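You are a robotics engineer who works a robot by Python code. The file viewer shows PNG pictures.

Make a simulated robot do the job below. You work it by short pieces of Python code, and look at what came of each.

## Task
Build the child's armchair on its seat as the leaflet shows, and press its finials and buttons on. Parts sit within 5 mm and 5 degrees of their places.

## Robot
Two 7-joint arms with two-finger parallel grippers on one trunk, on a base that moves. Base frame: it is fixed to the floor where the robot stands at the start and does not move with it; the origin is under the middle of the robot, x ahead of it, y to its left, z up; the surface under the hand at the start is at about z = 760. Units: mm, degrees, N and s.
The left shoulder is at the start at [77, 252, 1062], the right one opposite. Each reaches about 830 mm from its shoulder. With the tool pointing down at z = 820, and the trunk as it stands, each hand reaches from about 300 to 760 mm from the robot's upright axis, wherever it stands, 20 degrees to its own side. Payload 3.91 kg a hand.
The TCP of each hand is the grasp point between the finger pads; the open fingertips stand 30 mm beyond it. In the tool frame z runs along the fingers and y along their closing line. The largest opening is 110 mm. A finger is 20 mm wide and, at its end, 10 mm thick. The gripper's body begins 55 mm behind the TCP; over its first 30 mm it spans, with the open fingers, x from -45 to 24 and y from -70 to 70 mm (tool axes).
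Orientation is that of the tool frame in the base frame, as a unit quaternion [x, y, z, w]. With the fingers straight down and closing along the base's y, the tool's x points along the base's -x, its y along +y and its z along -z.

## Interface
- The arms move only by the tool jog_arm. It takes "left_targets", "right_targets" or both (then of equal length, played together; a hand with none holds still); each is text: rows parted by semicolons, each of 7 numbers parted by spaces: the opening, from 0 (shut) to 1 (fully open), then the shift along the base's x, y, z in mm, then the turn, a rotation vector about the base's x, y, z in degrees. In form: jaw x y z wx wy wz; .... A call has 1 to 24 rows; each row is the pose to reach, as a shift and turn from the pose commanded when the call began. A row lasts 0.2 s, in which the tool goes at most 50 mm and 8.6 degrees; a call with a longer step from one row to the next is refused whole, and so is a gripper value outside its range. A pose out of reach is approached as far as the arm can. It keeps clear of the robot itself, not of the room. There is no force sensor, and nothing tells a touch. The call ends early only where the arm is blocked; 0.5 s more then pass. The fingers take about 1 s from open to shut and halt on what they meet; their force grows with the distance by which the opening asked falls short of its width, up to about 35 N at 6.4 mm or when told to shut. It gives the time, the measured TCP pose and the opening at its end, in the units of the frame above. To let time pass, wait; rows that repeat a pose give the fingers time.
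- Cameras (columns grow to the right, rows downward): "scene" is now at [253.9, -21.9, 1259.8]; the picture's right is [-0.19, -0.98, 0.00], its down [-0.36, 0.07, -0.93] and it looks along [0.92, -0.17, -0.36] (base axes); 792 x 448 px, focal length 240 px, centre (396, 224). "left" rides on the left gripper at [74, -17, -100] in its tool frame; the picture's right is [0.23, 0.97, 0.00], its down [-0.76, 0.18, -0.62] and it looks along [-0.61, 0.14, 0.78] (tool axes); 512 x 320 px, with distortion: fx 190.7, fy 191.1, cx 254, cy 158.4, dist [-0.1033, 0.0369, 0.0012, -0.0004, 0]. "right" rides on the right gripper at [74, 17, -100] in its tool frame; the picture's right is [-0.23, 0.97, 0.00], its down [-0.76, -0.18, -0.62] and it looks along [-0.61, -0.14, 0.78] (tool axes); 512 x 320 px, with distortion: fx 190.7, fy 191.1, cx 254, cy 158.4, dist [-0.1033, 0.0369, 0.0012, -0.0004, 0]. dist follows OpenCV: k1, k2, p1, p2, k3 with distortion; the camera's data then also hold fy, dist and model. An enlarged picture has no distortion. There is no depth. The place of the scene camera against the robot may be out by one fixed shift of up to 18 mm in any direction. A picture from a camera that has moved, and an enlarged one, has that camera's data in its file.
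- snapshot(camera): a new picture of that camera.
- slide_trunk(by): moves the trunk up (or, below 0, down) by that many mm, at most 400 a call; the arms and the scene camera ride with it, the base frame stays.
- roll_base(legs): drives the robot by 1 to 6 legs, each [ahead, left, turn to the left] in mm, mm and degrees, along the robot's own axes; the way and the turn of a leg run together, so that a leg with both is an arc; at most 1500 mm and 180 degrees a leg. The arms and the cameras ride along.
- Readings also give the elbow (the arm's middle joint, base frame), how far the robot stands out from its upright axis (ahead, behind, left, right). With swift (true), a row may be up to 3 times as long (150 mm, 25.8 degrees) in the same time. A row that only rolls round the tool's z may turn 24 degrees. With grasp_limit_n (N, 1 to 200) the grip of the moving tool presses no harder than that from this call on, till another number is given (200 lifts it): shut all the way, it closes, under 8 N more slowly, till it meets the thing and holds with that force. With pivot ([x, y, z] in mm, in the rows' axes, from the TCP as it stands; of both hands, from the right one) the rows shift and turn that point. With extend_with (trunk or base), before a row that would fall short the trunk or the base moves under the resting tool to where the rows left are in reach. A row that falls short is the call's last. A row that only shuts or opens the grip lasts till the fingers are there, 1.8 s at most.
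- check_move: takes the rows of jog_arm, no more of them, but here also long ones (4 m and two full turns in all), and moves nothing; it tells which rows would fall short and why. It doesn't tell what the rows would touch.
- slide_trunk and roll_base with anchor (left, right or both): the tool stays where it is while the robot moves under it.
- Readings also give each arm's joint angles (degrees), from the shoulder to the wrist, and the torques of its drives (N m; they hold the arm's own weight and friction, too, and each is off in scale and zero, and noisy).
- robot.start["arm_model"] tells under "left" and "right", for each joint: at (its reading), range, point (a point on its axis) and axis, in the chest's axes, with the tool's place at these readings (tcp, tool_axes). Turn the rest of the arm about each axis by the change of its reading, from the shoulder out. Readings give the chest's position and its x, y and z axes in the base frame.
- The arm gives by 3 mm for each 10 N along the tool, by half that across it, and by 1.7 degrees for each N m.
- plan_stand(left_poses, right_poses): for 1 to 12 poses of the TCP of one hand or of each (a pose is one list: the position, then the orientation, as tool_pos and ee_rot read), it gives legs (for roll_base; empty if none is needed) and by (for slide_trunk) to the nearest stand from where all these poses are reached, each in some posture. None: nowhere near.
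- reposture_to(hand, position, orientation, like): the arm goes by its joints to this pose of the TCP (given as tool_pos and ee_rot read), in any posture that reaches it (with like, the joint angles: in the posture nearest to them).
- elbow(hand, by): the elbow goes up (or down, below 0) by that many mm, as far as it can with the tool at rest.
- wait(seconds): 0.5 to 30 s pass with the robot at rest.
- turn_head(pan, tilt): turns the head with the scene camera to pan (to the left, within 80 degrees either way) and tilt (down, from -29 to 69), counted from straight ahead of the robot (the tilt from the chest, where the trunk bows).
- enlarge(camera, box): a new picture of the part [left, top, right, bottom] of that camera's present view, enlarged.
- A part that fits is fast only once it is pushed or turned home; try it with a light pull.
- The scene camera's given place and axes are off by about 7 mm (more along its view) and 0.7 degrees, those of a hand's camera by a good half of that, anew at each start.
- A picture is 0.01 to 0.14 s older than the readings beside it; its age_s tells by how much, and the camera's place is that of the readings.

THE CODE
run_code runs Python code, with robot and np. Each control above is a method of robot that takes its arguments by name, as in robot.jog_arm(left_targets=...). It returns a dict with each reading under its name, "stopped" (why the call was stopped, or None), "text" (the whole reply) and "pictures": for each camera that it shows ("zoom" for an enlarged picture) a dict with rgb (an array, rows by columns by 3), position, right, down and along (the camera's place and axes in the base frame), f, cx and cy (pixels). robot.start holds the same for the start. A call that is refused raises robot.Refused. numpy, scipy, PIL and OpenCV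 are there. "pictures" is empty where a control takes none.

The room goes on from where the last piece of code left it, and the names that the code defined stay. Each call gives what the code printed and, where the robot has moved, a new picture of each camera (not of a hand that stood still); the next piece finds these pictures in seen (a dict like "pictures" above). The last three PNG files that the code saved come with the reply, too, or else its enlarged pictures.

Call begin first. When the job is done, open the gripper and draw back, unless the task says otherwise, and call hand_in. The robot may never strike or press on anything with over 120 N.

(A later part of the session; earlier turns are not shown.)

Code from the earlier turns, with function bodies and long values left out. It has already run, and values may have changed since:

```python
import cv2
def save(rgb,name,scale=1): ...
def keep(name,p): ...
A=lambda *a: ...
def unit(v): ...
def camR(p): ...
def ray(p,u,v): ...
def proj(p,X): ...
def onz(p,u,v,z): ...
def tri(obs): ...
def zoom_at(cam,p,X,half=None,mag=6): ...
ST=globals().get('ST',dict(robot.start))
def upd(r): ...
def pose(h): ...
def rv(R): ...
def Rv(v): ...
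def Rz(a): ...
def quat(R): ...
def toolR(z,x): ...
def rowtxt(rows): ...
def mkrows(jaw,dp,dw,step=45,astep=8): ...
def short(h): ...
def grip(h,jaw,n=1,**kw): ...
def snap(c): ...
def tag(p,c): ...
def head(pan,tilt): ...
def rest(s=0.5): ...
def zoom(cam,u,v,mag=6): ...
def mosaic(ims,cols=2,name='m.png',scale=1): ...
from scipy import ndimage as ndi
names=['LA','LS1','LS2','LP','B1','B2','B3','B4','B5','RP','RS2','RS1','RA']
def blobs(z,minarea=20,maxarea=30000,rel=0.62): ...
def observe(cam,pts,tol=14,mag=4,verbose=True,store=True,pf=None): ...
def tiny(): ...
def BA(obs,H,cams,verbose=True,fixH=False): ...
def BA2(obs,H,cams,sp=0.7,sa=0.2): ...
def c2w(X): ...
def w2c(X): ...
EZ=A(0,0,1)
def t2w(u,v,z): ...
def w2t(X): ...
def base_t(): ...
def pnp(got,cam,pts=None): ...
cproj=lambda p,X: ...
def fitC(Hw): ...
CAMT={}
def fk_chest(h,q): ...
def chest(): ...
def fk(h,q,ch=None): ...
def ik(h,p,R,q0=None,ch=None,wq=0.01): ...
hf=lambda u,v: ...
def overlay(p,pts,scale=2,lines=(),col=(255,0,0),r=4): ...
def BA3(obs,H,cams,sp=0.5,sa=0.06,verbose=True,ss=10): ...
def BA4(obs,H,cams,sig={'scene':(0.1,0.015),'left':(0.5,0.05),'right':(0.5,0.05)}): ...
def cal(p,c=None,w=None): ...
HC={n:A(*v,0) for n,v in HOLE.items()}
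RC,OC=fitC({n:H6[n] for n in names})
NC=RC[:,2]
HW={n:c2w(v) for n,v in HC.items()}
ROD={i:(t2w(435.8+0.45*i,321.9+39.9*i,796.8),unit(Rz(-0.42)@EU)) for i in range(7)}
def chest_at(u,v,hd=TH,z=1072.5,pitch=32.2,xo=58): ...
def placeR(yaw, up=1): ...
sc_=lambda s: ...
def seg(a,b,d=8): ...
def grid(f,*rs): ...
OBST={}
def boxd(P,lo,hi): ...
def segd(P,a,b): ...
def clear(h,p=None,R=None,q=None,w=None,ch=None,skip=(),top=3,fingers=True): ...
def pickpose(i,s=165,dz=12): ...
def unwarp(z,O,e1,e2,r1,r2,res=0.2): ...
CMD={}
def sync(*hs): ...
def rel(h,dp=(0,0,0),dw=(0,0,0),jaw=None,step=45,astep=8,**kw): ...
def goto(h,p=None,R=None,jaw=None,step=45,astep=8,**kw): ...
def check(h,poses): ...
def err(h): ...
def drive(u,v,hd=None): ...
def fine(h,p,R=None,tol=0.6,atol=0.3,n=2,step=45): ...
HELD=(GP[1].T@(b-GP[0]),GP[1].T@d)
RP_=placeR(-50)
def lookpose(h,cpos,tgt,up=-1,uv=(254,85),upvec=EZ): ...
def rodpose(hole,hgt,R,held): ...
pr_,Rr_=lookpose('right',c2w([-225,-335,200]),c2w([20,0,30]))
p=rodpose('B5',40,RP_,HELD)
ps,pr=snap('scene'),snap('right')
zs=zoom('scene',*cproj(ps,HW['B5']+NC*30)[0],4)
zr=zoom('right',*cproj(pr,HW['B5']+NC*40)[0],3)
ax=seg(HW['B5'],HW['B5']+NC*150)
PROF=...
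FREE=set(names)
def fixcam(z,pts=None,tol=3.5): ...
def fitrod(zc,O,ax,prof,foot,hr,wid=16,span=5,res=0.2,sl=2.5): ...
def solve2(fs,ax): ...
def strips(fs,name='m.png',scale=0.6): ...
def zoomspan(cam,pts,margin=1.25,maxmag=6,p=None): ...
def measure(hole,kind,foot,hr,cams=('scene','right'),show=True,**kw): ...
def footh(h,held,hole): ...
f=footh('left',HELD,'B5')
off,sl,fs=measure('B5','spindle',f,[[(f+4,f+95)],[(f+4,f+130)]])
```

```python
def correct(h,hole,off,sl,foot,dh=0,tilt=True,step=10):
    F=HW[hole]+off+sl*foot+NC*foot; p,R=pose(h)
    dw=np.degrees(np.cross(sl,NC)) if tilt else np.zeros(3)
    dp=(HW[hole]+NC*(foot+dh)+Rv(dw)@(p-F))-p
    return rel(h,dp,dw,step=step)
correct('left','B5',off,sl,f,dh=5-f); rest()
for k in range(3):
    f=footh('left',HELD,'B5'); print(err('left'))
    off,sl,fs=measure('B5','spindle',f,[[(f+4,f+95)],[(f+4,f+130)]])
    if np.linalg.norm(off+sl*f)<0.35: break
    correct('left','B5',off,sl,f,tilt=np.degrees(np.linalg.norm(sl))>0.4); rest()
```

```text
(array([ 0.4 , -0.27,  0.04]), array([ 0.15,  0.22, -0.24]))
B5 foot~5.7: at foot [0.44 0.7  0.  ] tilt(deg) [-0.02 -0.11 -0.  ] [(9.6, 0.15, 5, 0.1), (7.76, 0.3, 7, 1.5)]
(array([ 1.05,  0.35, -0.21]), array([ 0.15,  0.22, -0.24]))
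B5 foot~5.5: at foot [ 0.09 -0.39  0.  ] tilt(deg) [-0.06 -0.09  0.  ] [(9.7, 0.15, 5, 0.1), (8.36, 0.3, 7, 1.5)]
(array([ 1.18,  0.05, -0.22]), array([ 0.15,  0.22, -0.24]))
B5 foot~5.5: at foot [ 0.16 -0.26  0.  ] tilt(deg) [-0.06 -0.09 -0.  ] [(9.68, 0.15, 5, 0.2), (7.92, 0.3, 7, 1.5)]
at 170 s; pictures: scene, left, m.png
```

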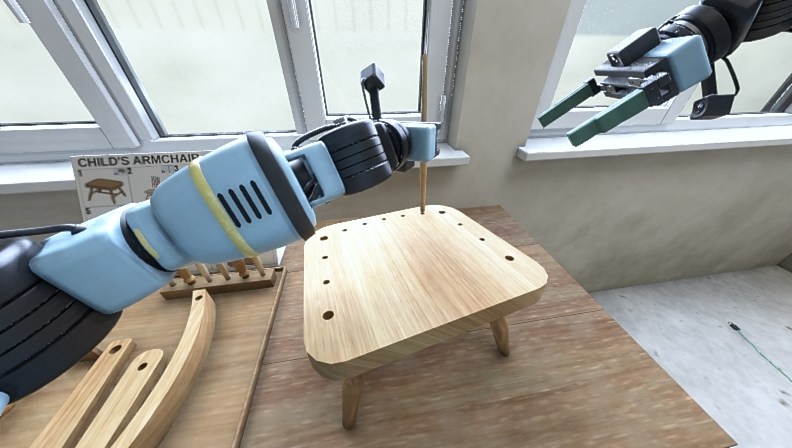

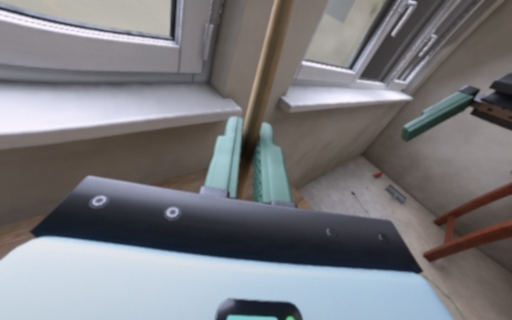

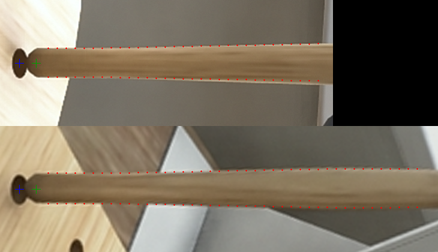

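```python
def tau(h,n=1):
    t=[A(ST[h+'_joint torques'])]
    for i in range(n-1): rest(); t.append(A(ST[h+'_joint torques']))
    return np.mean(t,0)
def force(h,t0,t1=None):
    """force that the tool exerts, from the change of the torques"""
    t1=tau(h) if t1 is None else t1
    p,R,pts,axs=fk(h,ST[h+'_joint angles']); J=np.cross(axs,p-pts)/1000
    w=1/A(.3,.3,.25,.2,.08,.08,.08); return np.linalg.lstsq(J*w[:,None],(t1-t0)*w,rcond=None)[0]
def tip(cam,hole,hexp,r=2.0,rng=14,O=None):
    O=HW[hole] if O is None else O
    p=snap(cam); z=cal(zoom(cam,*cproj(p,O+NC*hexp)[0],6)); e=unit(np.cross(NC,O-z['position']))
    im=unwarp(z,O,e,NC,(-14,14),(hexp-rng-12,hexp+rng),0.1); f=im.astype(float)
    wood=(f[...,0]-f[...,2])/(f.sum(2)+30); wood=ndi.gaussian_filter(wood,1.5)
    cols=wood[:40].mean(0); m=cols>(cols.max()+np.median(np.r_[cols[:30],cols[-30:]]))/2; c=int(np.nonzero(m)[0].mean())
    prof=wood[:,max(c-12,0):c+12].mean(1); g=-np.gradient(ndi.gaussian_filter1d(prof,2)); k=int(np.argmax(g[20:-5]))+20
    vis=im.copy(); cv2.line(vis,(0,k),(279,k),(255,0,0),1)
    return hexp-rng-12+k*0.1,(c-140)*0.1,vis[::-1]
t0=tau('left',3); vs=[]
def report(h,hole,held,L,cam='scene'):
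    f=footh(h,held,hole); hh,c,v=tip(cam,hole,f+L); vs.append(v)
    print(f"cmd {(CMD[h][0]+CMD[h][1]@held[0]-HW[hole])@NC:.1f} read {f:.1f} seen {hh-L:.1f} side {c:.1f} err {err(h)[0]@RC} {err(h)[1]@RC} F {force(h,t0)@RC} w {ST[h+'_width']}")
report('left','B5',HELD,277)
for d in (8,6,6,4):
    rel('left',-NC*d,step=2); rest(); report('left','B5',HELD,277)
    if force('left',t0)@NC<-12: break
mosaic(vs,len(vs),scale=0.6)
```

```text
cmd 5.6 read 5.5 seen 5.9 side 1.1 err [ 1.17  0.23 -0.1 ] [ 0.14  0.25 -0.23] F [-0.03 -0.17 -0.11] w 10.3
cmd -2.4 read -3.0 seen -2.6 side 0.5 err [-1.05 -0.06 -0.57] [ 0.16  0.32 -0.05] F [-0.23 -0.2   0.19] w 10.3
cmd -8.4 read -9.2 seen -8.2 side 0.7 err [-0.76 -0.33 -0.78] [ 0.1   0.17 -0.05] F [ 0.05 -0.65  0.38] w 10.3
cmd -14.4 read -15.0 seen -14.3 side 0.8 err [-0.67  0.4  -0.6 ] [ 0.08  0.35 -0.12] F [-0.3   0.25  0.01] w 10.3
cmd -18.4 read -18.9 seen -18.7 side 0.8 err [ 0.06 -0.36 -0.45] [ 0.13  0.24 -0.01] F [-0.62  0.11  0.15] w 10.3
at 177 s; pictures: scene, left, m.png
```

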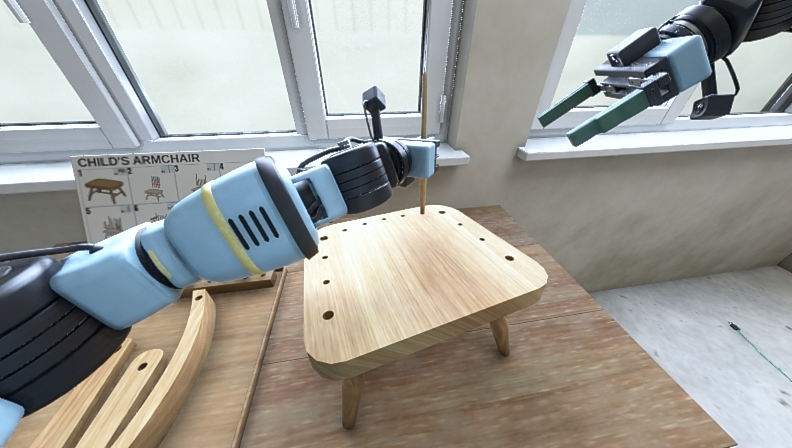

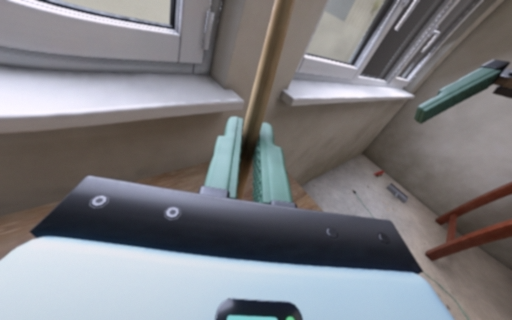

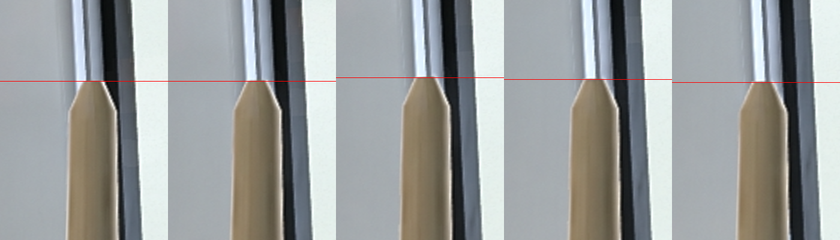

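```python
vs=[]
for k in range(9):
    rel('left',-NC*1.5,step=1); rest(); report('left','B5',HELD,277)
    if force('left',t0)@NC<-16: break
print(clear('left'))
tiny()
```

```text
cmd -19.9 read -21.4 seen -20.3 side 0.0 err [-1.02 -1.49 -1.47] [ 0.25  0.11 -0.04] F [-1.43  1.03 -0.47] w 10.3
cmd -21.4 read -21.7 seen -21.7 side 0.3 err [-1.25 -0.52 -0.3 ] [ 0.16  0.32 -0.05] F [-1.29  0.95 -0.14] w 10.3
cmd -22.9 read -23.9 seen -22.9 side 0.5 err [-0.89 -0.09 -0.97] [ 0.16  0.32 -0.05] F [-1.04  1.08 -0.03] w 10.3
cmd -24.4 read -23.4 seen -24.0 side 0.7 err [ 0.57 -0.56  0.98] [ 0.03  0.2  -0.12] F [-1.02  0.51 -2.86] w 10.3
cmd -25.9 read -23.5 seen -24.1 side 0.4 err [ 0.06 -0.54  2.43] [ 0.07  0.09 -0.01] F [-1.96  1.61 -4.83] w 10.3
cmd -27.4 read -24.3 seen -24.0 side -0.3 err [-0.7  -0.27  3.04] [-0.03 -0.21 -0.24] F [-0.87 -0.1  -7.85] w 10.3
cmd -28.9 read -24.7 seen -24.0 side -0.3 err [-1.31  1.24  4.08] [-0.16 -0.52 -0.02] F [-1.81  0.69 -9.92] w 10.3
cmd -30.4 read -24.7 seen -24.1 side -0.2 err [-1.76  1.57  5.53] [-0.25 -0.56 -0.13] F [ -1.53   0.16 -13.06] w 10.3
cmd -31.9 read -24.7 seen -24.1 side 0.0 err [-1.67  1.59  7.04] [-0.28 -0.64 -0.1 ] F [ -0.93  -0.45 -14.48] w 10.3
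[(33, 'fore', 'seat'), (137, 'upper', 'crest'), (191, 'upper', 'table')]
at 187 s; pictures: scene, left, t.png
```

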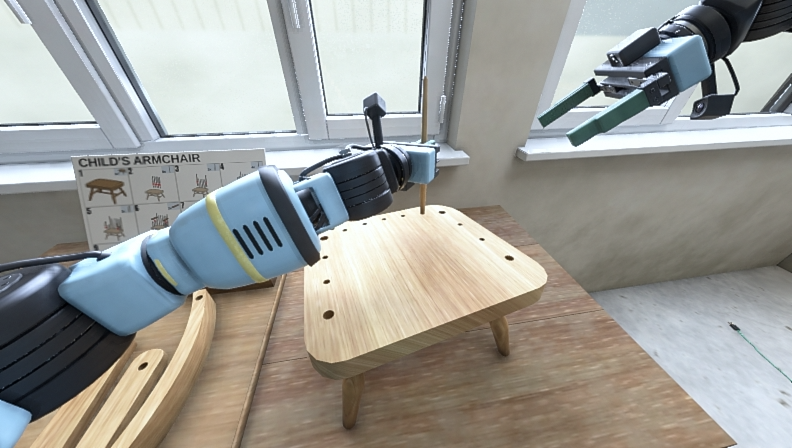

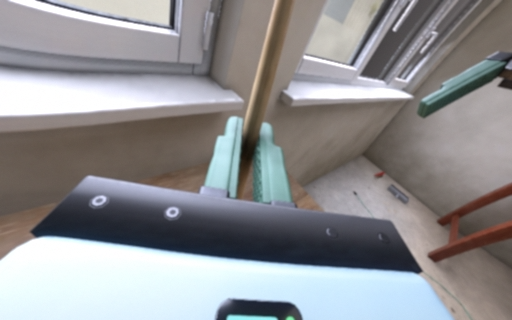

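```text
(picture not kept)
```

```python
vs=[]
for d in (7.5,1.5,1.5):
    rel('left',NC*d,step=2); rest(); report('left','B5',HELD,277)
tiny()
```

```text
cmd -24.4 read -25.2 seen -24.1 side 0.1 err [ 0.14 -0.46 -0.87] [-0.09 -0.1   0.01] F [-1.11  0.49 -3.2 ] w 10.3
cmd -22.9 read -24.7 seen -23.1 side -0.1 err [-0.4  -0.03 -1.83] [ 0.12 -0.01 -0.12] F [-1.91  2.16  0.14] w 10.3
cmd -21.4 read -22.5 seen -21.9 side 0.0 err [-1.71 -1.52 -1.15] [ 0.04  0.02 -0.05] F [-0.67 -0.01 -0.24] w 10.3
at 191 s; pictures: scene, left, t.png
```

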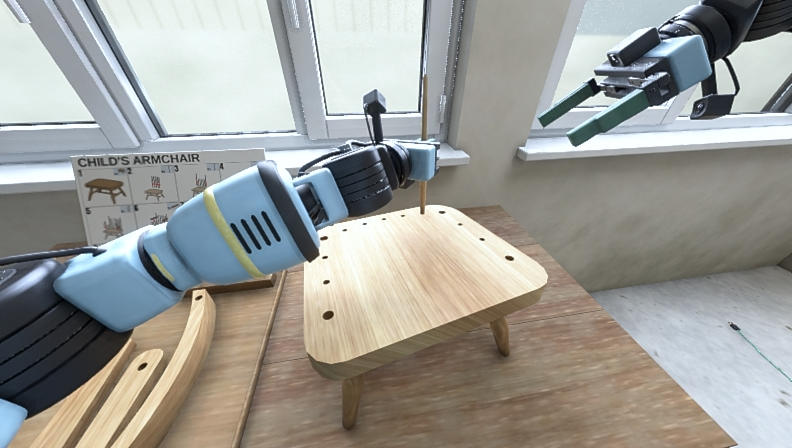

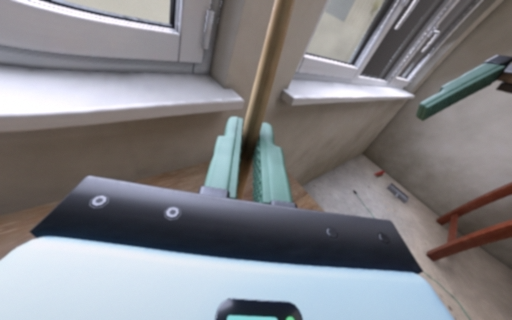

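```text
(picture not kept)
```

```python
vs=[]
for d in (9,3,3,3,2):
    rel('left',-NC*d,step=2); rest(); report('left','B5',HELD,277)
    if force('left',t0)@NC<-27: break
tiny()
```

```text
cmd -30.4 read -24.5 seen -24.2 side 0.5 err [-1.5   0.41  5.76] [-0.25 -0.56 -0.13] F [ -1.73   1.29 -12.  ] w 10.3
cmd -33.4 read -25.3 seen -24.2 side -0.2 err [-1.71 -0.25  7.93] [-0.46 -0.66 -0.15] F [ -1.41   0.11 -17.12] w 10.3
cmd -36.4 read -24.9 seen -24.2 side -0.1 err [-2.35  0.36 11.27] [-0.66 -0.93 -0.08] F [ -2.2    1.26 -22.12] w 10.3
cmd -39.4 read -26.0 seen -24.2 side -0.2 err [-2.67  0.59 13.03] [-0.94 -1.26 -0.2 ] F [ -2.9    1.64 -26.21] w 10.3
cmd -41.4 read -26.4 seen -24.2 side -0.3 err [-2.61  0.49 14.63] [-0.94 -1.26 -0.2 ] F [ -2.96   1.56 -26.32] w 10.4
at 197 s; pictures: scene, left, t.png
```

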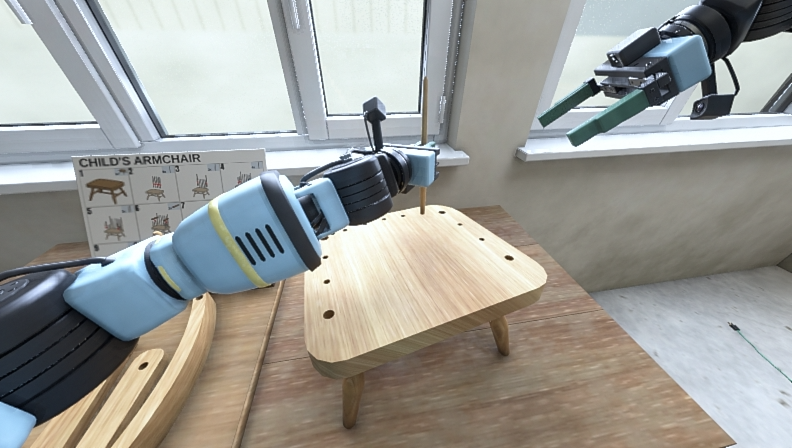

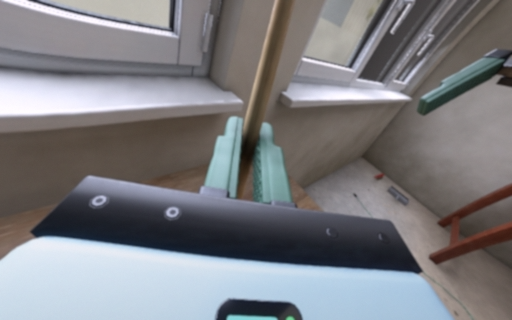

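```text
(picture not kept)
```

```python
vs=[]
for d in (16,2,1.5):
    rel('left',NC*d,step=3); rest(); report('left','B5',HELD,277)
rel('left',-NC*4,step=2); rest(); report('left','B5',HELD,277)
grip('left',24/110); rest()
R=CMD['left'][1]; rel('left',-R[:,2]*45,step=10); rel('left',-R[:,2]*30+NC*40,step=25); rest()
FREE.discard('B5')
off,sl,fs=measure('B5','spindle',-24,[[(5,90)],[(5,240)]],span=8,sl=4)
hh,c,v=tip('scene','B5',253); print(hh,c)
```

```text
cmd -25.4 read -26.9 seen -23.7 side -0.1 err [ 0.23 -1.18 -1.57] [-0.06 -0.03 -0.17] F [-2.    1.83 -0.16] w 10.4
cmd -23.4 read -24.7 seen -22.0 side -0.1 err [-0.9   0.6  -1.38] [ 0.01 -0.06 -0.01] F [-1.34  0.85 -0.15] w 10.4
cmd -21.9 read -24.5 seen -20.5 side -0.2 err [ 0.38  0.1  -2.64] [ 0.05  0.01 -0.19] F [-1.67  1.34 -0.05] w 10.4
cmd -25.9 read -27.2 seen -24.1 side -0.1 err [-0.19 -0.34 -1.32] [-0.01 -0.13 -0.05] F [-1.07  0.19 -1.39] w 10.4
B5 foot~-24.0: at foot [0.22 0.1  0.  ] tilt(deg) [ 0.71 -0.18 -0.  ] [(10.07, 0.3, 5, 0.1), (7.02, 0.3, 4, 1.1)]
253.0 2.0
at 206 s; pictures: scene, left, m.png
```

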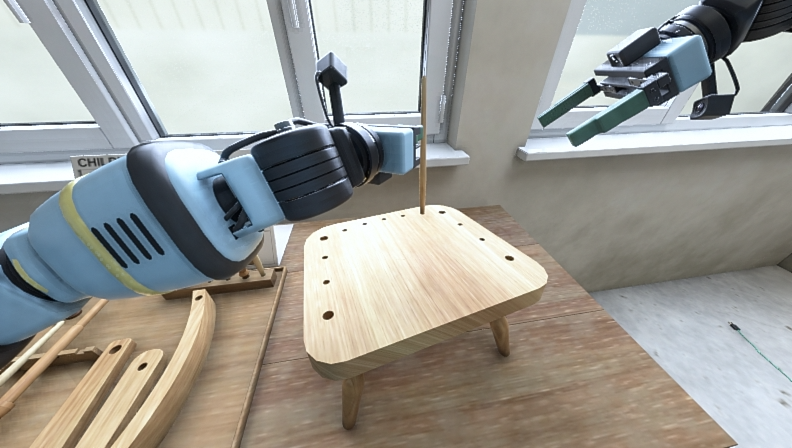

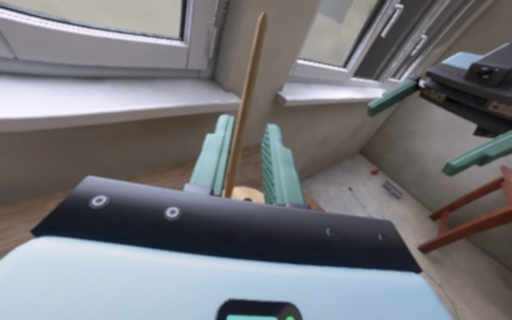

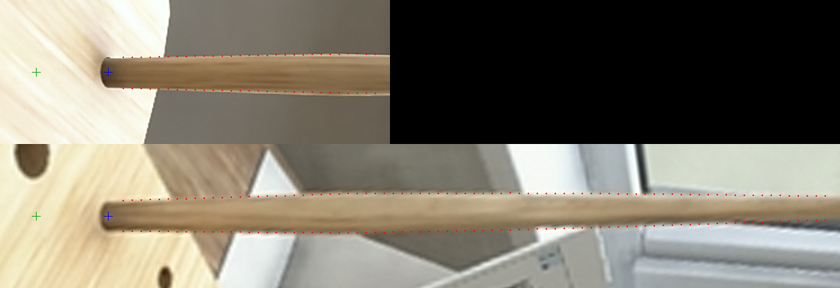

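```python
class Halt(Exception): pass
def installed(hole,top,r): OBST['in_'+hole]=(seg(HW[hole],HW[hole]+NC*top+RC[:,0]*top*0.012,6),r); FREE.discard(hole)
installed('B5',253,6.3); OBST.pop('rod0',None)
def r2w(p):
    b=ST['robot x, y, heading']; return A(b[0],b[1],0)+Rz(b[2])@A(p)
def pathclear(h,p,R,w=None,skip=(),n=5):
    p0,R0=CMD[h]; q=A(ST[h+'_joint angles']); dw=rv(R@R0.T); worst=(999,)
    n=max(2,int(max(np.linalg.norm(p-p0)/60,np.linalg.norm(dw)/20))+1)
    for k in range(1,n+1):
        pp=p0+(p-p0)*k/n; RR=Rv(dw*k/n)@R0; q,e=ik(h,pp,RR,q)
        worst=min(worst,clear(h,pp,RR,q,w,skip=skip,top=1)[0])
    return worst
def safe(h,p=None,R=None,minc=15,skip=(),jaw=None,**kw):
    p=CMD[h][0] if p is None else A(p); R=CMD[h][1] if R is None else R
    c=check(h,[(p,R)])
    if 'every row' not in c: raise Halt(c)
    w=pathclear(h,p,R,None if jaw is None else max(jaw*110,ST[h+'_width']),skip)
    if w[0]<minc: raise Halt(f'{h} clearance {w}')
    r=goto(h,p,R,jaw=jaw,**kw)
    if r.get('bad'): raise Halt('move went wrong: '+r['text'].splitlines()[-1])
    return w
def sweepclear(u,v):
    """least clearance of both arms while the base goes straight to (u,v)"""
    (u0,v0),_=base_t(); cp,cR=chest(); worst=(999,); d=t2w(u-u0,v-v0,0)
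    for s in np.linspace(0,1,max(2,int(np.linalg.norm(d)/40))):
        for h in ('left','right'): worst=min(worst,clear(h,ch=(cp+d*s,cR),top=1)[0]+(h,))
    return worst
def sdrive(u,v,minc=35):
    w=sweepclear(u,v)
    if w[0]<minc: raise Halt(f'sweep {w}')
    return drive(u,v)
RLOOK=(pr_,Rr_); VCH=-170
def park_right(): return safe('right',r2w([330,-470,1170]),RLOOK[1])
def fetch_rod(i,s=165):
    park_right(); safe('left',r2w([540,170,1170]),placeR(-45))
    b,d=ROD[i]; sdrive(80,min(w2t(b)[1]-150,260))
    p,R=pickpose(i,s,11)
    safe('left',p+A(0,0,200),R,jaw=28/110); safe('left',p+A(0,0,60),R); fine('left',p+A(0,0,60),R,tol=1.2,n=1)
    z=cal(zoom('left',250,90,2.2)); f=fitrod(z,b+d*s,d,PROF['post' if i in(1,5) else 'spindle'],-s,[(-20,35)],span=4)
    lat=f['o']/(f['e']@R[:,1]); print('rod lateral',round(lat,2),'score',round(f['score'],1))
    if abs(lat)>3: strips([f]); raise Halt('rod off')
    rel('left',A(0,0,-60)+R[:,1]*lat,step=20); grip('left',0); rest(); gp=pose('left')
    w=ST['left_width']; print('grip',w)
    if not 8<w<17: raise Halt('grip')
    rel('left',[0,0,30],step=10); rel('left',[0,0,200],step=40); OBST.pop('rod%d'%i,None)
    held=gp[1].T@(b-gp[0]); held[1]=0
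    safe('left',r2w([540,170,1170]),placeR(-45)); sdrive(80,VCH)
    if abs(ST['left_width']-w)>1: raise Halt('grip changed')
    return (held,A(1,0,0))
head(-10,35)
HELD=fetch_rod(2); print(HELD); print(short('left'))
tiny()
```

```text
base (array([ 77.9 , 252.62]), -20.4) None head pan, tilt: [-9.9, 35.1]
rod lateral 0.22 score 8.3
grip 10.6
base (array([  78.07, -168.69]), -20.5) None head pan, tilt: [-9.9, 35.1]
(array([-163.71,    0.  ,    9.97]), array([1., 0., 0.]))
left p=[ 580.9 -214.8 1169.4] z=[ 0.58 -0.81 -0.07] x=[ 0.11 -0.01  0.99] w=10.6 q=[124.1, 63.0, -67.6, 129.6, 45.0, -41.6, -118.3] elbow=[443.9, 230.6, 1081.8]
at 233 s; pictures: scene, right, left, t.png
```

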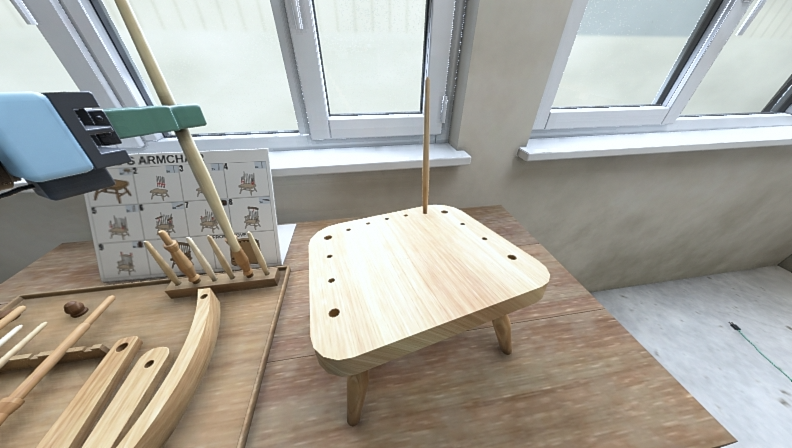

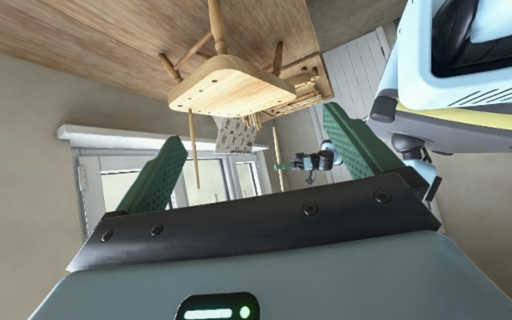

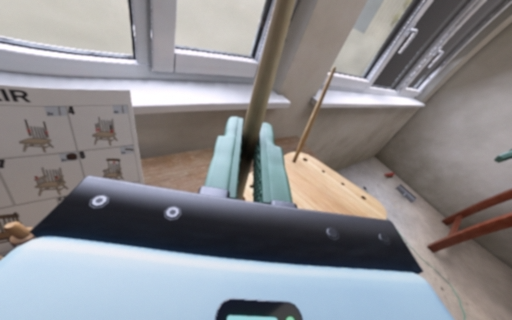

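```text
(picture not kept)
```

```python
def align(h,hole,kind,held,hr,cams=('scene','right'),tol=0.4,hgt=5,n=5,**kw):
    for k in range(n):
        rest(); f=footh(h,held,hole)
        off,sl,fs=measure(hole,kind,f,[[(f+a,f+b) for a,b in r] for r in hr],cams,**kw)
        if min(x['score'] for x in fs)<4: raise Halt('weak fit')
        e=np.linalg.norm(off+sl*f); t=np.degrees(np.linalg.norm(sl))
        if e>6 or t>3: raise Halt('far off')
        if e<tol and t<0.5 and f<hgt+2.5: return f
        correct(h,hole,off,sl,f,dh=hgt-f if f>hgt+2.5 else 0,tilt=t>0.35)
    if e>0.8: raise Halt('no convergence')
    return f
def insert(h,hole,held,f,depth=24,fmax=10):
    t0=tau(h,2); c0=CMD[h][0].copy(); log=[]
    for tgt in (-3,-10,-depth+4,-depth-1.5,-depth-4.5):
        rel(h,c0+NC*(tgt-f)-CMD[h][0],step=2.5); rest(); F=force(h,t0)@RC; log.append((tgt,round(float(footh(h,held,hole)),1),F.round(1).tolist()))
        if tgt>-depth+3 and (F[2]<-3.5 or np.hypot(F[0],F[1])>6):
            print(log); rel(h,c0-CMD[h][0],step=3); raise Halt('blocked early')
        if F[2]<-fmax: break
    print(log)
    if F[2]>-3: 
        rel(h,-NC*3,step=2); rest(); F=force(h,t0)@RC; print('more',footh(h,held,hole),F)
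    rel(h,NC*max(0,(-F[2]-2)/2),step=2)
def put_rod(hole,held,kind='spindle',yaw=-45,L=277,hr=([(4,90)],[(4,130)]),openw=24,look=None):
    safe('right',*(look or RLOOK))
    R=placeR(yaw); p=rodpose(hole,40,R,held)
    safe('left',p-R[:,2]*70+NC*20,R); print('clear',safe('left',p,R,minc=3,step=20),clear('left',p-NC*64,R,w=openw))
    goto('left',p-NC*25,step=15)
    f=align('left',hole,kind,held,hr); insert('left',hole,held,f)
    grip('left',openw/110); rest()
    R=CMD['left'][1]; rel('left',-R[:,2]*45,step=10); rel('left',-R[:,2]*30+NC*40,step=25); rest()
    installed(hole,L-24,6.3 if kind=='spindle' else 9)
    hh,c,v=tip('scene',hole,L-24); print('tip',hh,c)
put_rod('B4',HELD)
```

```text
clear (13, 'finger', 'in_B5') [(7, 'finger', 'in_B5'), (40, 'fore', 'seat'), (130, 'upper', 'crest')]
B4 foot~15.7: at foot [ 1.02  0.27 -0.  ] tilt(deg) [-0.71 -0.28  0.  ] [(9.61, 0.3, 5, 0.1), (6.92, 0.15, 6, 2.8)]
B4 foot~4.8: at foot [0.62 0.17 0.  ] tilt(deg) [-0.06 -0.02 -0.  ] [(9.69, 0.3, 5, 0.1), (7.04, 0.15, 5, 2.4)]
B4 foot~4.4: at foot [-0.62 -0.37 -0.  ] tilt(deg) [ 0.01 -0.   -0.  ] [(9.54, 0.3, 5, 0.1), (7.03, 0.15, 5, 2.5)]
B4 foot~5.0: at foot [0.62 0.17 0.  ] tilt(deg) [-0.03  0.01  0.  ] [(9.63, 0.3, 5, 0.1), (7.34, 0.15, 5, 2.3)]
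B4 foot~2.9: at foot [-0.64 -0.36  0.  ] tilt(deg) [-0.07  0.03 -0.  ] [(9.83, 0.3, 5, 0.1), (7.35, 0.15, 5, 2.5)]
[(-3, -0.9, [0.2, -0.2, -0.3]), (-10, -7.5, [-0.6, 0.6, -0.4]), (-20, -18.1, [-0.3, 0.4, -0.3]), (-25.5, -23.6, [-0.4, -0.4, -0.3]), (-28.5, -23.9, [-1.9, 1.3, -6.0])]
tip 252.9 2.7
at 257 s; pictures: scene, right, left, m.png
```

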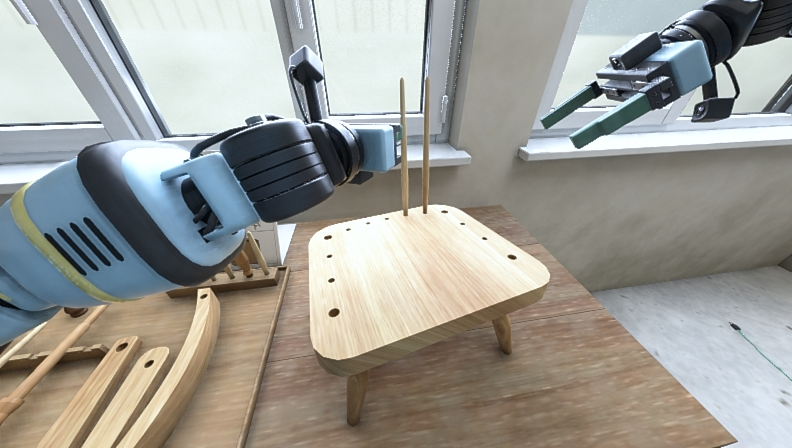

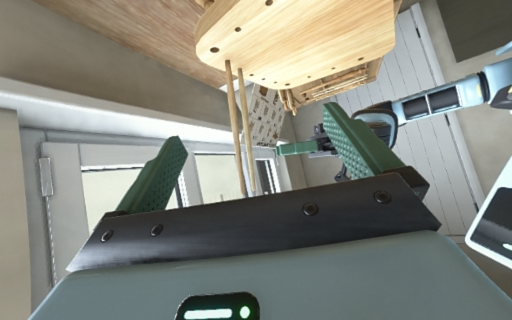

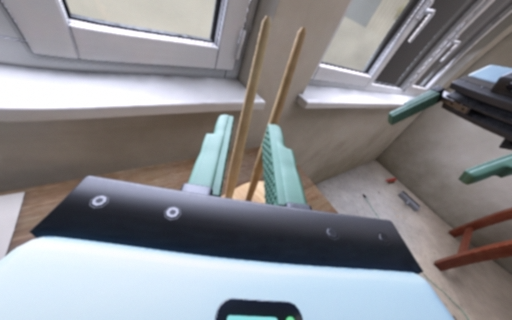

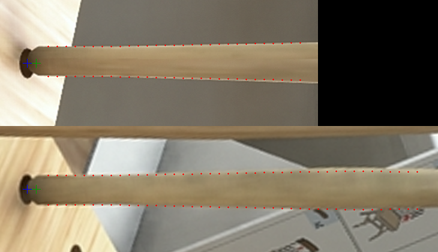

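```python
def correct(h,hole,off,sl,foot,dh=0,tilt=True,step=10):
    F=HW[hole]+off+sl*foot+NC*foot; p,R=pose(h); e=off+sl*foot; n=np.linalg.norm(e)
    dw=np.degrees(np.cross(sl,NC)) if tilt else np.zeros(3)
    g=1 if (dh or tilt) else max(0.35,1-0.45/n)
    dp=(F-e*g+NC*dh+Rv(dw)@(p-F))-p
    return rel(h,dp,dw,step=step)
HELD=fetch_rod(3); put_rod('B3',HELD)
HELD=fetch_rod(4); put_rod('B2',HELD)
```

```text
base (array([ 82.11, 257.37]), -20.7) None head pan, tilt: [-9.9, 35.1]
rod lateral -0.19 score 7.6
grip 10.7
base (array([  81.01, -169.42]), -20.5) None head pan, tilt: [-9.9, 35.1]
clear (12, 'finger', 'in_B4') [(7, 'finger', 'in_B4'), (49, 'finger', 'in_B5'), (58, 'fore', 'seat')]
B3 foot~15.5: at foot [-0.11  0.82  0.  ] tilt(deg) [-0.21 -0.24 -0.  ] [(7.86, 0.3, 4, 0.0), (6.45, -0.15, 5, 1.6)]
B3 foot~3.9: at foot [ 0.35 -0.07 -0.  ] tilt(deg) [-0.4  -0.18 -0.  ] [(8.18, 0.3, 3, 0.1), (6.74, 0, 4, 1.6)]
[(-3, -2.5, [-1.0, 1.1, -0.7]), (-10, -8.5, [-0.4, 0.8, -0.2]), (-20, -19.9, [-1.2, 1.3, -0.5]), (-25.5, -24.9, [-1.2, 0.8, -4.8]), (-28.5, -24.4, [-2.3, 1.1, -8.3])]
tip 252.9 1.7000000000000002
base (array([ 76.15, 260.5 ]), -20.5) None head pan, tilt: [-9.9, 35.1]
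rod lateral -1.47 score 9.2
grip 10.3
base (array([  83.17, -168.62]), -20.6) None head pan, tilt: [-9.9, 35.1]
clear (11, 'finger', 'in_B3') [(8, 'finger', 'in_B3'), (48, 'finger', 'in_B4'), (80, 'wrist', 'seat')]
B2 foot~16.5: at foot [1.69 0.68 0.  ] tilt(deg) [-0.3  -0.24  0.  ] [(8.79, 0.3, 2, 0.1), (8.16, 0.3, 4, 1.5)]
B2 foot~3.9: at foot [ 0.47 -1.37 -0.  ] tilt(deg) [-0.04  0.29 -0.  ] [(9.05, 0.3, 2, 0.1), (8.57, 0.3, 3, 1.6)]
B2 foot~4.8: at foot [-0.07 -0.    0.  ] tilt(deg) [-0.11  0.26 -0.  ] [(8.72, 0.3, 2, 0.1), (8.41, 0.3, 3, 1.5)]
[(-3, -4.5, [-1.4, 1.5, -0.2]), (-10, -11.7, [-1.7, 0.9, -0.3]), (-20, -21.1, [-1.2, 0.8, -0.0]), (-25.5, -23.8, [-2.5, 1.8, -4.2]), (-28.5, -23.9, [-1.9, 1.3, -9.1])]
tip 252.9 2.1
at 348 s; pictures: scene, left, m.png
```

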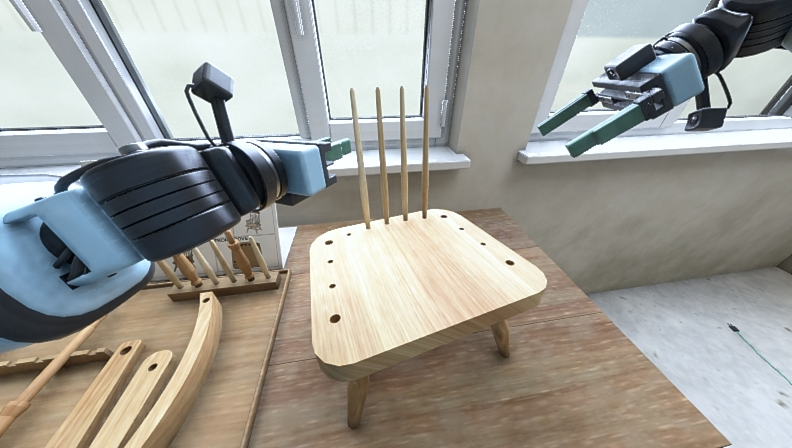

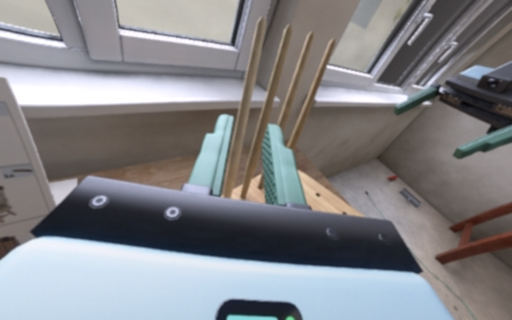

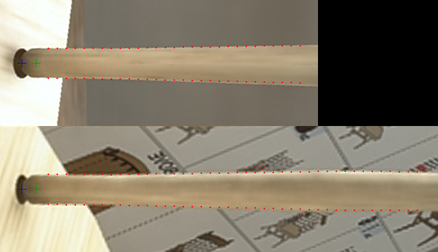

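```python
HELD=fetch_rod(6); put_rod('B1',HELD)
HELD=fetch_rod(1,s=175); print(HELD)
```

```text
base (array([ 79.03, 266.26]), -20.5) None head pan, tilt: [-9.9, 35.1]
rod lateral -0.74 score 8.4
grip 10.4
base (array([  83.67, -168.54]), -20.2) None head pan, tilt: [-9.9, 35.1]
clear (13, 'finger', 'in_B2') [(11, 'finger', 'in_B2'), (51, 'finger', 'in_B3'), (90, 'wrist', 'seat')]
B1 foot~16.3: at foot [-0.97  1.37 -0.  ] tilt(deg) [ 0.04 -0.46  0.  ] [(6.42, 0.3, 2, 0.0), (7.81, 0.3, 3, 1.9)]
B1 foot~4.8: at foot [-0.54 -0.61  0.  ] tilt(deg) [ 0.22 -0.06  0.  ] [(7.5, 0.15, 1, 0.1), (8.09, 0.3, 2, 1.3)]
B1 foot~4.7: at foot [-0.04  0.39 -0.  ] tilt(deg) [0.24 0.13 0.  ] [(7.59, 0.3, 1, 0.0), (8.03, 0.3, 2, 1.3)]
[(-3, -3.2, [-0.6, 1.0, -0.1]), (-10, -9.6, [-0.7, 0.9, -0.2]), (-20, -19.4, [-0.9, 1.1, 0.3]), (-25.5, -25.7, [-1.7, 1.7, -3.2]), (-28.5, -23.1, [-2.0, 2.1, -7.9])]
tip 253.0 2.6
base (array([ 82.55, 206.89]), -20.3) None head pan, tilt: [-9.9, 35.1]
rod lateral 0.21 score 5.3
grip 14.2
base (array([  76.92, -166.13]), -20.3) None head pan, tilt: [-9.9, 35.1]
(array([-174.64,    0.  ,   11.02]), array([1., 0., 0.]))
at 420 s; pictures: scene, right, left, m.png
```

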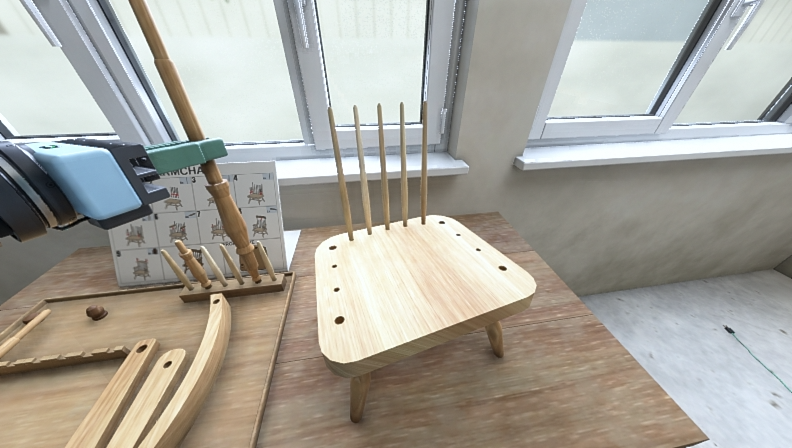

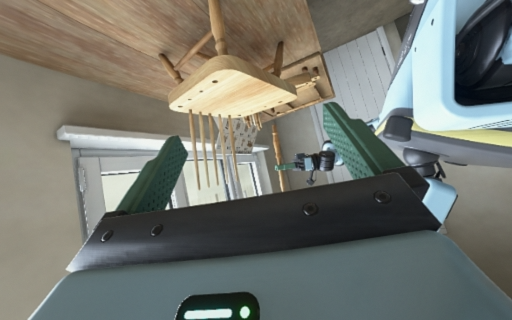

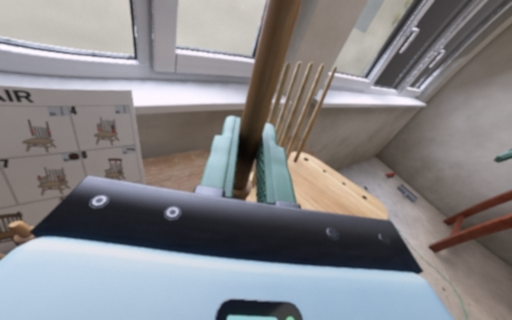

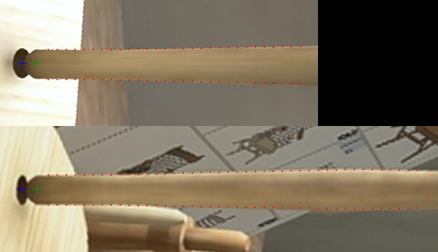

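```python
sdrive(80,-230)
LK=lookpose('right',c2w([-150,-440,190]),c2w([0,-110,40]))
print(w2t(LK[0]),check('right',[LK]))
for yaw in (-30,-20,-12):
    R=placeR(yaw); p=rodpose('RP',-24,R,HELD); q,e=ik('left',p,R); print(yaw,q.round(),e,clear('left',p,R,q,w=25,top=4),check('left',[(p,R)]))
print(ST['chest position'],ST['trunk travel left (down, up)'])
tiny()
```

```text
base (array([  79.62, -231.67]), -20.3) None head pan, tilt: [-9.9, 35.1]
[ 723.35 -576.65 1129.74] every row is in reach
-30 [ 111.    1.  -77.   80.    2.  -60. -103.] 0.003585792077381034 [(7, 'finger', 'in_B5'), (38, 'body', 'in_B4'), (43, 'fore', 'seat'), (48, 'body', 'in_B3')] every row is in reach
-20 [114.  -4. -81.  75.   1. -70. -98.] 0.00408310142434887 [(9, 'finger', 'in_B5'), (50, 'finger', 'in_B4'), (50, 'fore', 'seat'), (65, 'body', 'in_B3')] every row is in reach
-12 [116.  -9. -83.  69.   1. -77. -96.] 0.004657521169996632 [(12, 'finger', 'in_B5'), (51, 'finger', 'in_B4'), (51, 'upper', 'seat'), (78, 'body', 'in_B3')] every row is in reach
[44.4, -263.4, 1108.2] [-364.0, 151.0]
at 422 s; pictures: scene, right, left, t.png
```

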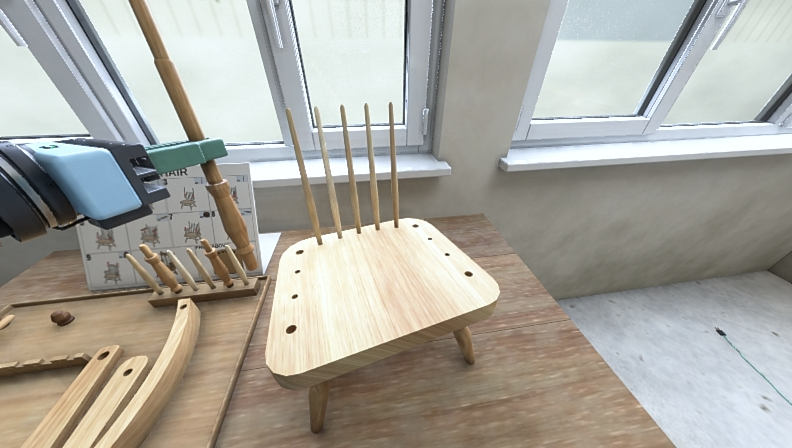

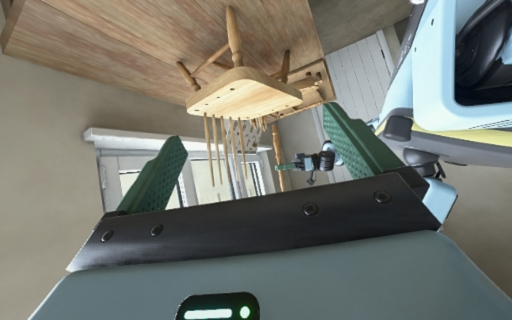

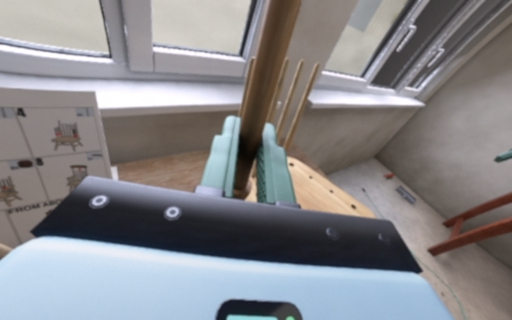

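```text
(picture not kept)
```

```python
safe('right',*LK)
R=placeR(-20); p=rodpose('RP',40,R,HELD)
print(safe('left',c2w([-100,120,215]),R)); print(safe('left',p-R[:,2]*90+NC*10,R)); print(safe('left',p,R,minc=3,step=20))
goto('left',p-NC*25,step=15); rest()
f=footh('left',HELD,'RP')
off,sl,fs=measure('RP','post',f,[[(f+4,f+90)],[(f+4,f+155)]])
```

```text
(84, 'finger', 'in_B1')
(70, 'finger', 'in_B5')
(14, 'finger', 'in_B5')
RP foot~13.9: at foot [ 2.39 -0.16 -0.  ] tilt(deg) [ 1.17  2.44 -0.  ] [(3.32, -0.15, 2, 0.0), (6.05, 0.15, 3, 2.2)]
at 430 s; pictures: scene, right, left, m.png
```

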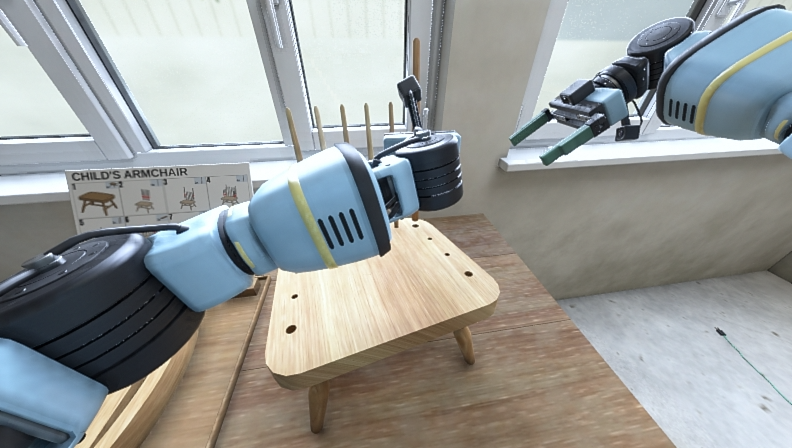

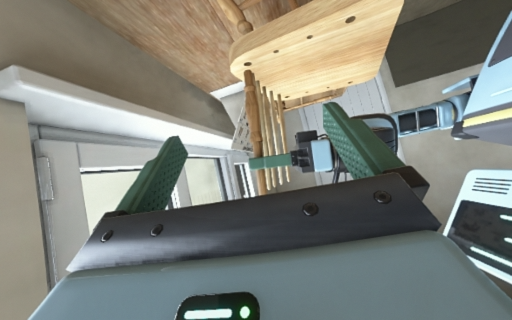

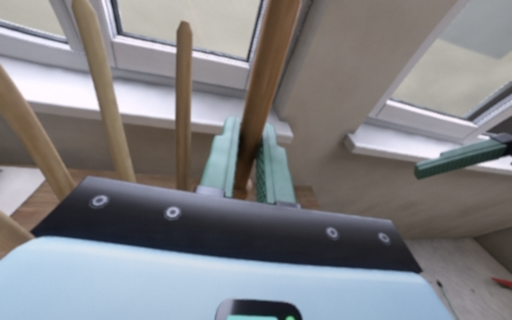

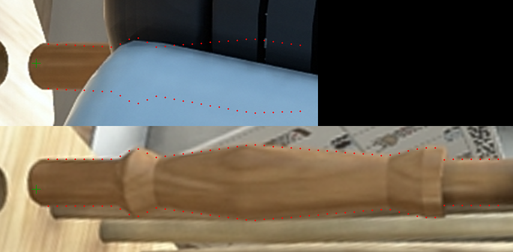

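```python
HR=([(3,18),(280,318)],[(4,155)])
off,sl,fs=measure('RP','post',f,[[(f+a,f+b) for a,b in r] for r in HR])
```

```text
RP foot~13.9: at foot [2.66 0.31 0.  ] tilt(deg) [-0.04 -0.11  0.  ] [(8.6, -0.3, 2, 0.2), (5.95, 0.15, 3, 2.1)]
at 430 s; pictures: m.png
```

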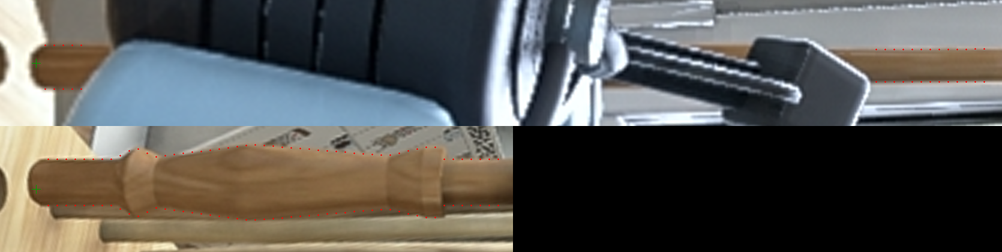

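```python
f=align('left','RP','post',HELD,HR); insert('left','RP',HELD,f)
grip('left',25/110); rest()
R=CMD['left'][1]; rel('left',-R[:,2]*45,step=10); rel('left',-R[:,2]*40+NC*30,step=25)
installed('RP',301,9)
safe('left',c2w([-110,120,215]),placeR(-40)); rest()
print(tip('scene','RP',301)[:2]); off,sl,fs=measure('RP','post',-24,[[(5,290)],[(5,200)]],span=8)
```

```text
RP foot~14.0: at foot [2.6  0.28 0.  ] tilt(deg) [-0.03 -0.08  0.  ] [(8.55, -0.3, 2, 0.4), (6.05, 0.15, 3, 2.2)]
RP foot~5.8: at foot [-0.54 -0.46 -0.  ] tilt(deg) [ 0.02 -0.01 -0.  ] [(8.77, -0.3, 1, 0.1), (7.23, 0.3, 3, 2.2)]
RP foot~6.0: at foot [-0.35 -0.45  0.  ] tilt(deg) [-0.02  0.01  0.  ] [(8.78, -0.3, 1, 0.1), (7.68, 0.3, 2, 2.1)]
RP foot~5.9: at foot [-0.23 -0.34 -0.  ] tilt(deg) [ 0.   -0.04 -0.  ] [(8.69, -0.3, 1, 0.1), (7.45, 0.3, 2, 2.2)]
RP foot~6.4: at foot [0.17 0.55 0.  ] tilt(deg) [-0.04 -0.03  0.  ] [(8.85, -0.3, 1, 0.1), (7.49, 0.3, 2, 2.1)]
[(-3, -4.1, [0.3, -0.1, 0.2]), (-10, -10.4, [0.3, -0.2, -0.0]), (-20, -19.5, [0.4, 0.2, 0.5]), (-25.5, -24.5, [0.3, 0.2, -3.5]), (-28.5, -24.9, [-0.3, 0.7, -8.9])]
(300.9, 2.2)
RP foot~-24.0: at foot [0.58 0.82 0.  ] tilt(deg) [ 1.17 -0.27 -0.  ] [(7.53, -0.3, 1, 0.2), (7.11, 0.3, 1, 2.1)]
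at 449 s; pictures: scene, left, m.png
```

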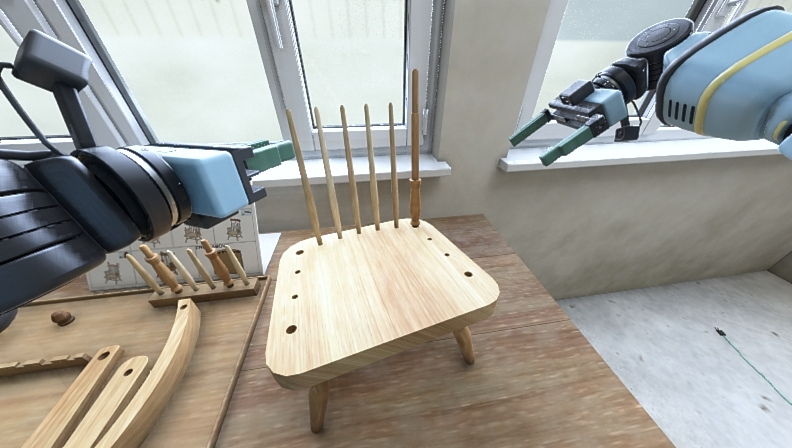

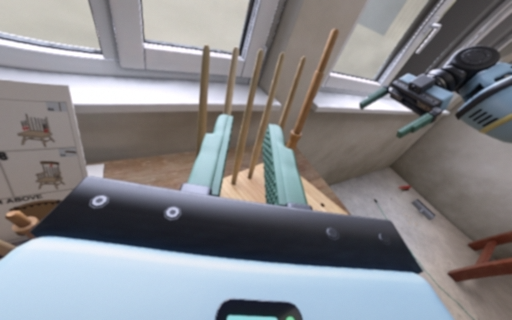

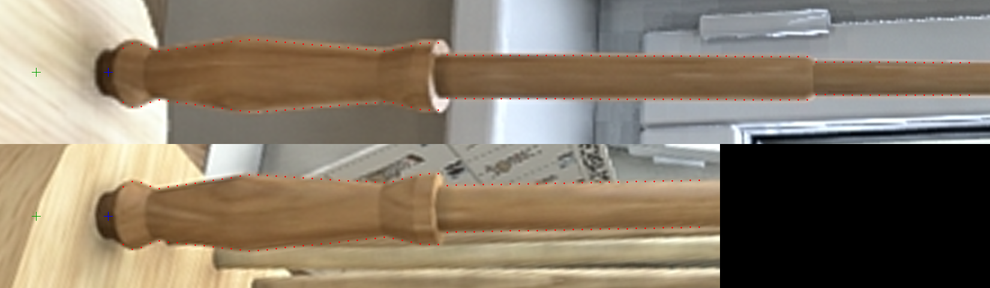

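```python
def align(h,hole,kind,held,hr,cams=('scene','right'),tol=0.55,hgt=5,n=6,**kw):
    for k in range(n):
        rest(); f=footh(h,held,hole)
        off,sl,fs=measure(hole,kind,f,[[(f+a,f+b) for a,b in r] for r in hr],cams,**kw)
        if min(x['score'] for x in fs)<4: raise Halt('weak fit')
        e=np.linalg.norm(off+sl*f); t=np.degrees(np.linalg.norm(sl))
        if e>6 or t>3: raise Halt('far off')
        if e<tol+0.05*k and t<0.6 and f<hgt+2.5: return f
        correct(h,hole,off,sl,f,dh=hgt-f if f>hgt+2.5 else 0,tilt=t>0.45)
    raise Halt('no convergence')
def seatcheck(update=False):
    g=observe('scene',{n:HW[n] for n in FREE},pf=cproj,tol=5,store=False,verbose=False,mag=5); d={}
    for n,o in g.items():
        O,D=ray(cal(o['z']),o['u'],o['v']); X=O+D*((OC-O)@NC)/(D@NC); d[n]=w2c(X)-HC[n]
    print({n:v[:2].round(2).tolist() for n,v in d.items()}); return d
seatcheck()
HELD=fetch_rod(5,s=175)
put_rod('LP',HELD,kind='post',yaw=-50,L=325,hr=([(4,90)],[(4,155)]),openw=26)
```

```text
{'LA': [0.02, 0.04], 'LS2': [0.06, -0.02], 'LS1': [0.07, 0.03], 'RS1': [0.09, -0.07], 'RA': [-0.0, 0.03], 'RS2': [0.13, -0.12], 'LP': [0.01, 0.0]}
base (array([ 76.31, 256.61]), -20.1) None head pan, tilt: [-9.9, 35.1]
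rod lateral 0.3 score 7.1
grip 14.5
base (array([  82.84, -174.07]), -20.0) None head pan, tilt: [-9.9, 35.1]
clear (16, 'finger', 'in_B1') [(16, 'finger', 'in_B1'), (54, 'finger', 'in_B2'), (94, 'finger', 'in_B3')]
LP foot~15.4: at foot [ 0.56  1.32 -0.  ] tilt(deg) [-0.   -0.21  0.  ] [(7.7, 0.3, 1, 0.1), (7.36, 0.3, 2, 1.4)]
LP foot~5.1: at foot [ 0.08 -0.28 -0.  ] tilt(deg) [-0.08 -0.17  0.  ] [(8.79, 0.3, 0, 0.0), (7.65, 0.3, 1, 1.5)]
[(-3, -4.3, [-0.7, 0.4, 0.1]), (-10, -10.9, [-1.9, 2.3, -0.3]), (-20, -20.0, [-1.6, 1.2, -0.1]), (-25.5, -23.7, [-2.4, 2.4, -3.9]), (-28.5, -23.9, [-2.3, 1.6, -9.7])]
tip 301.0 0.6000000000000001
at 493 s; pictures: scene, right, left, m.png
```

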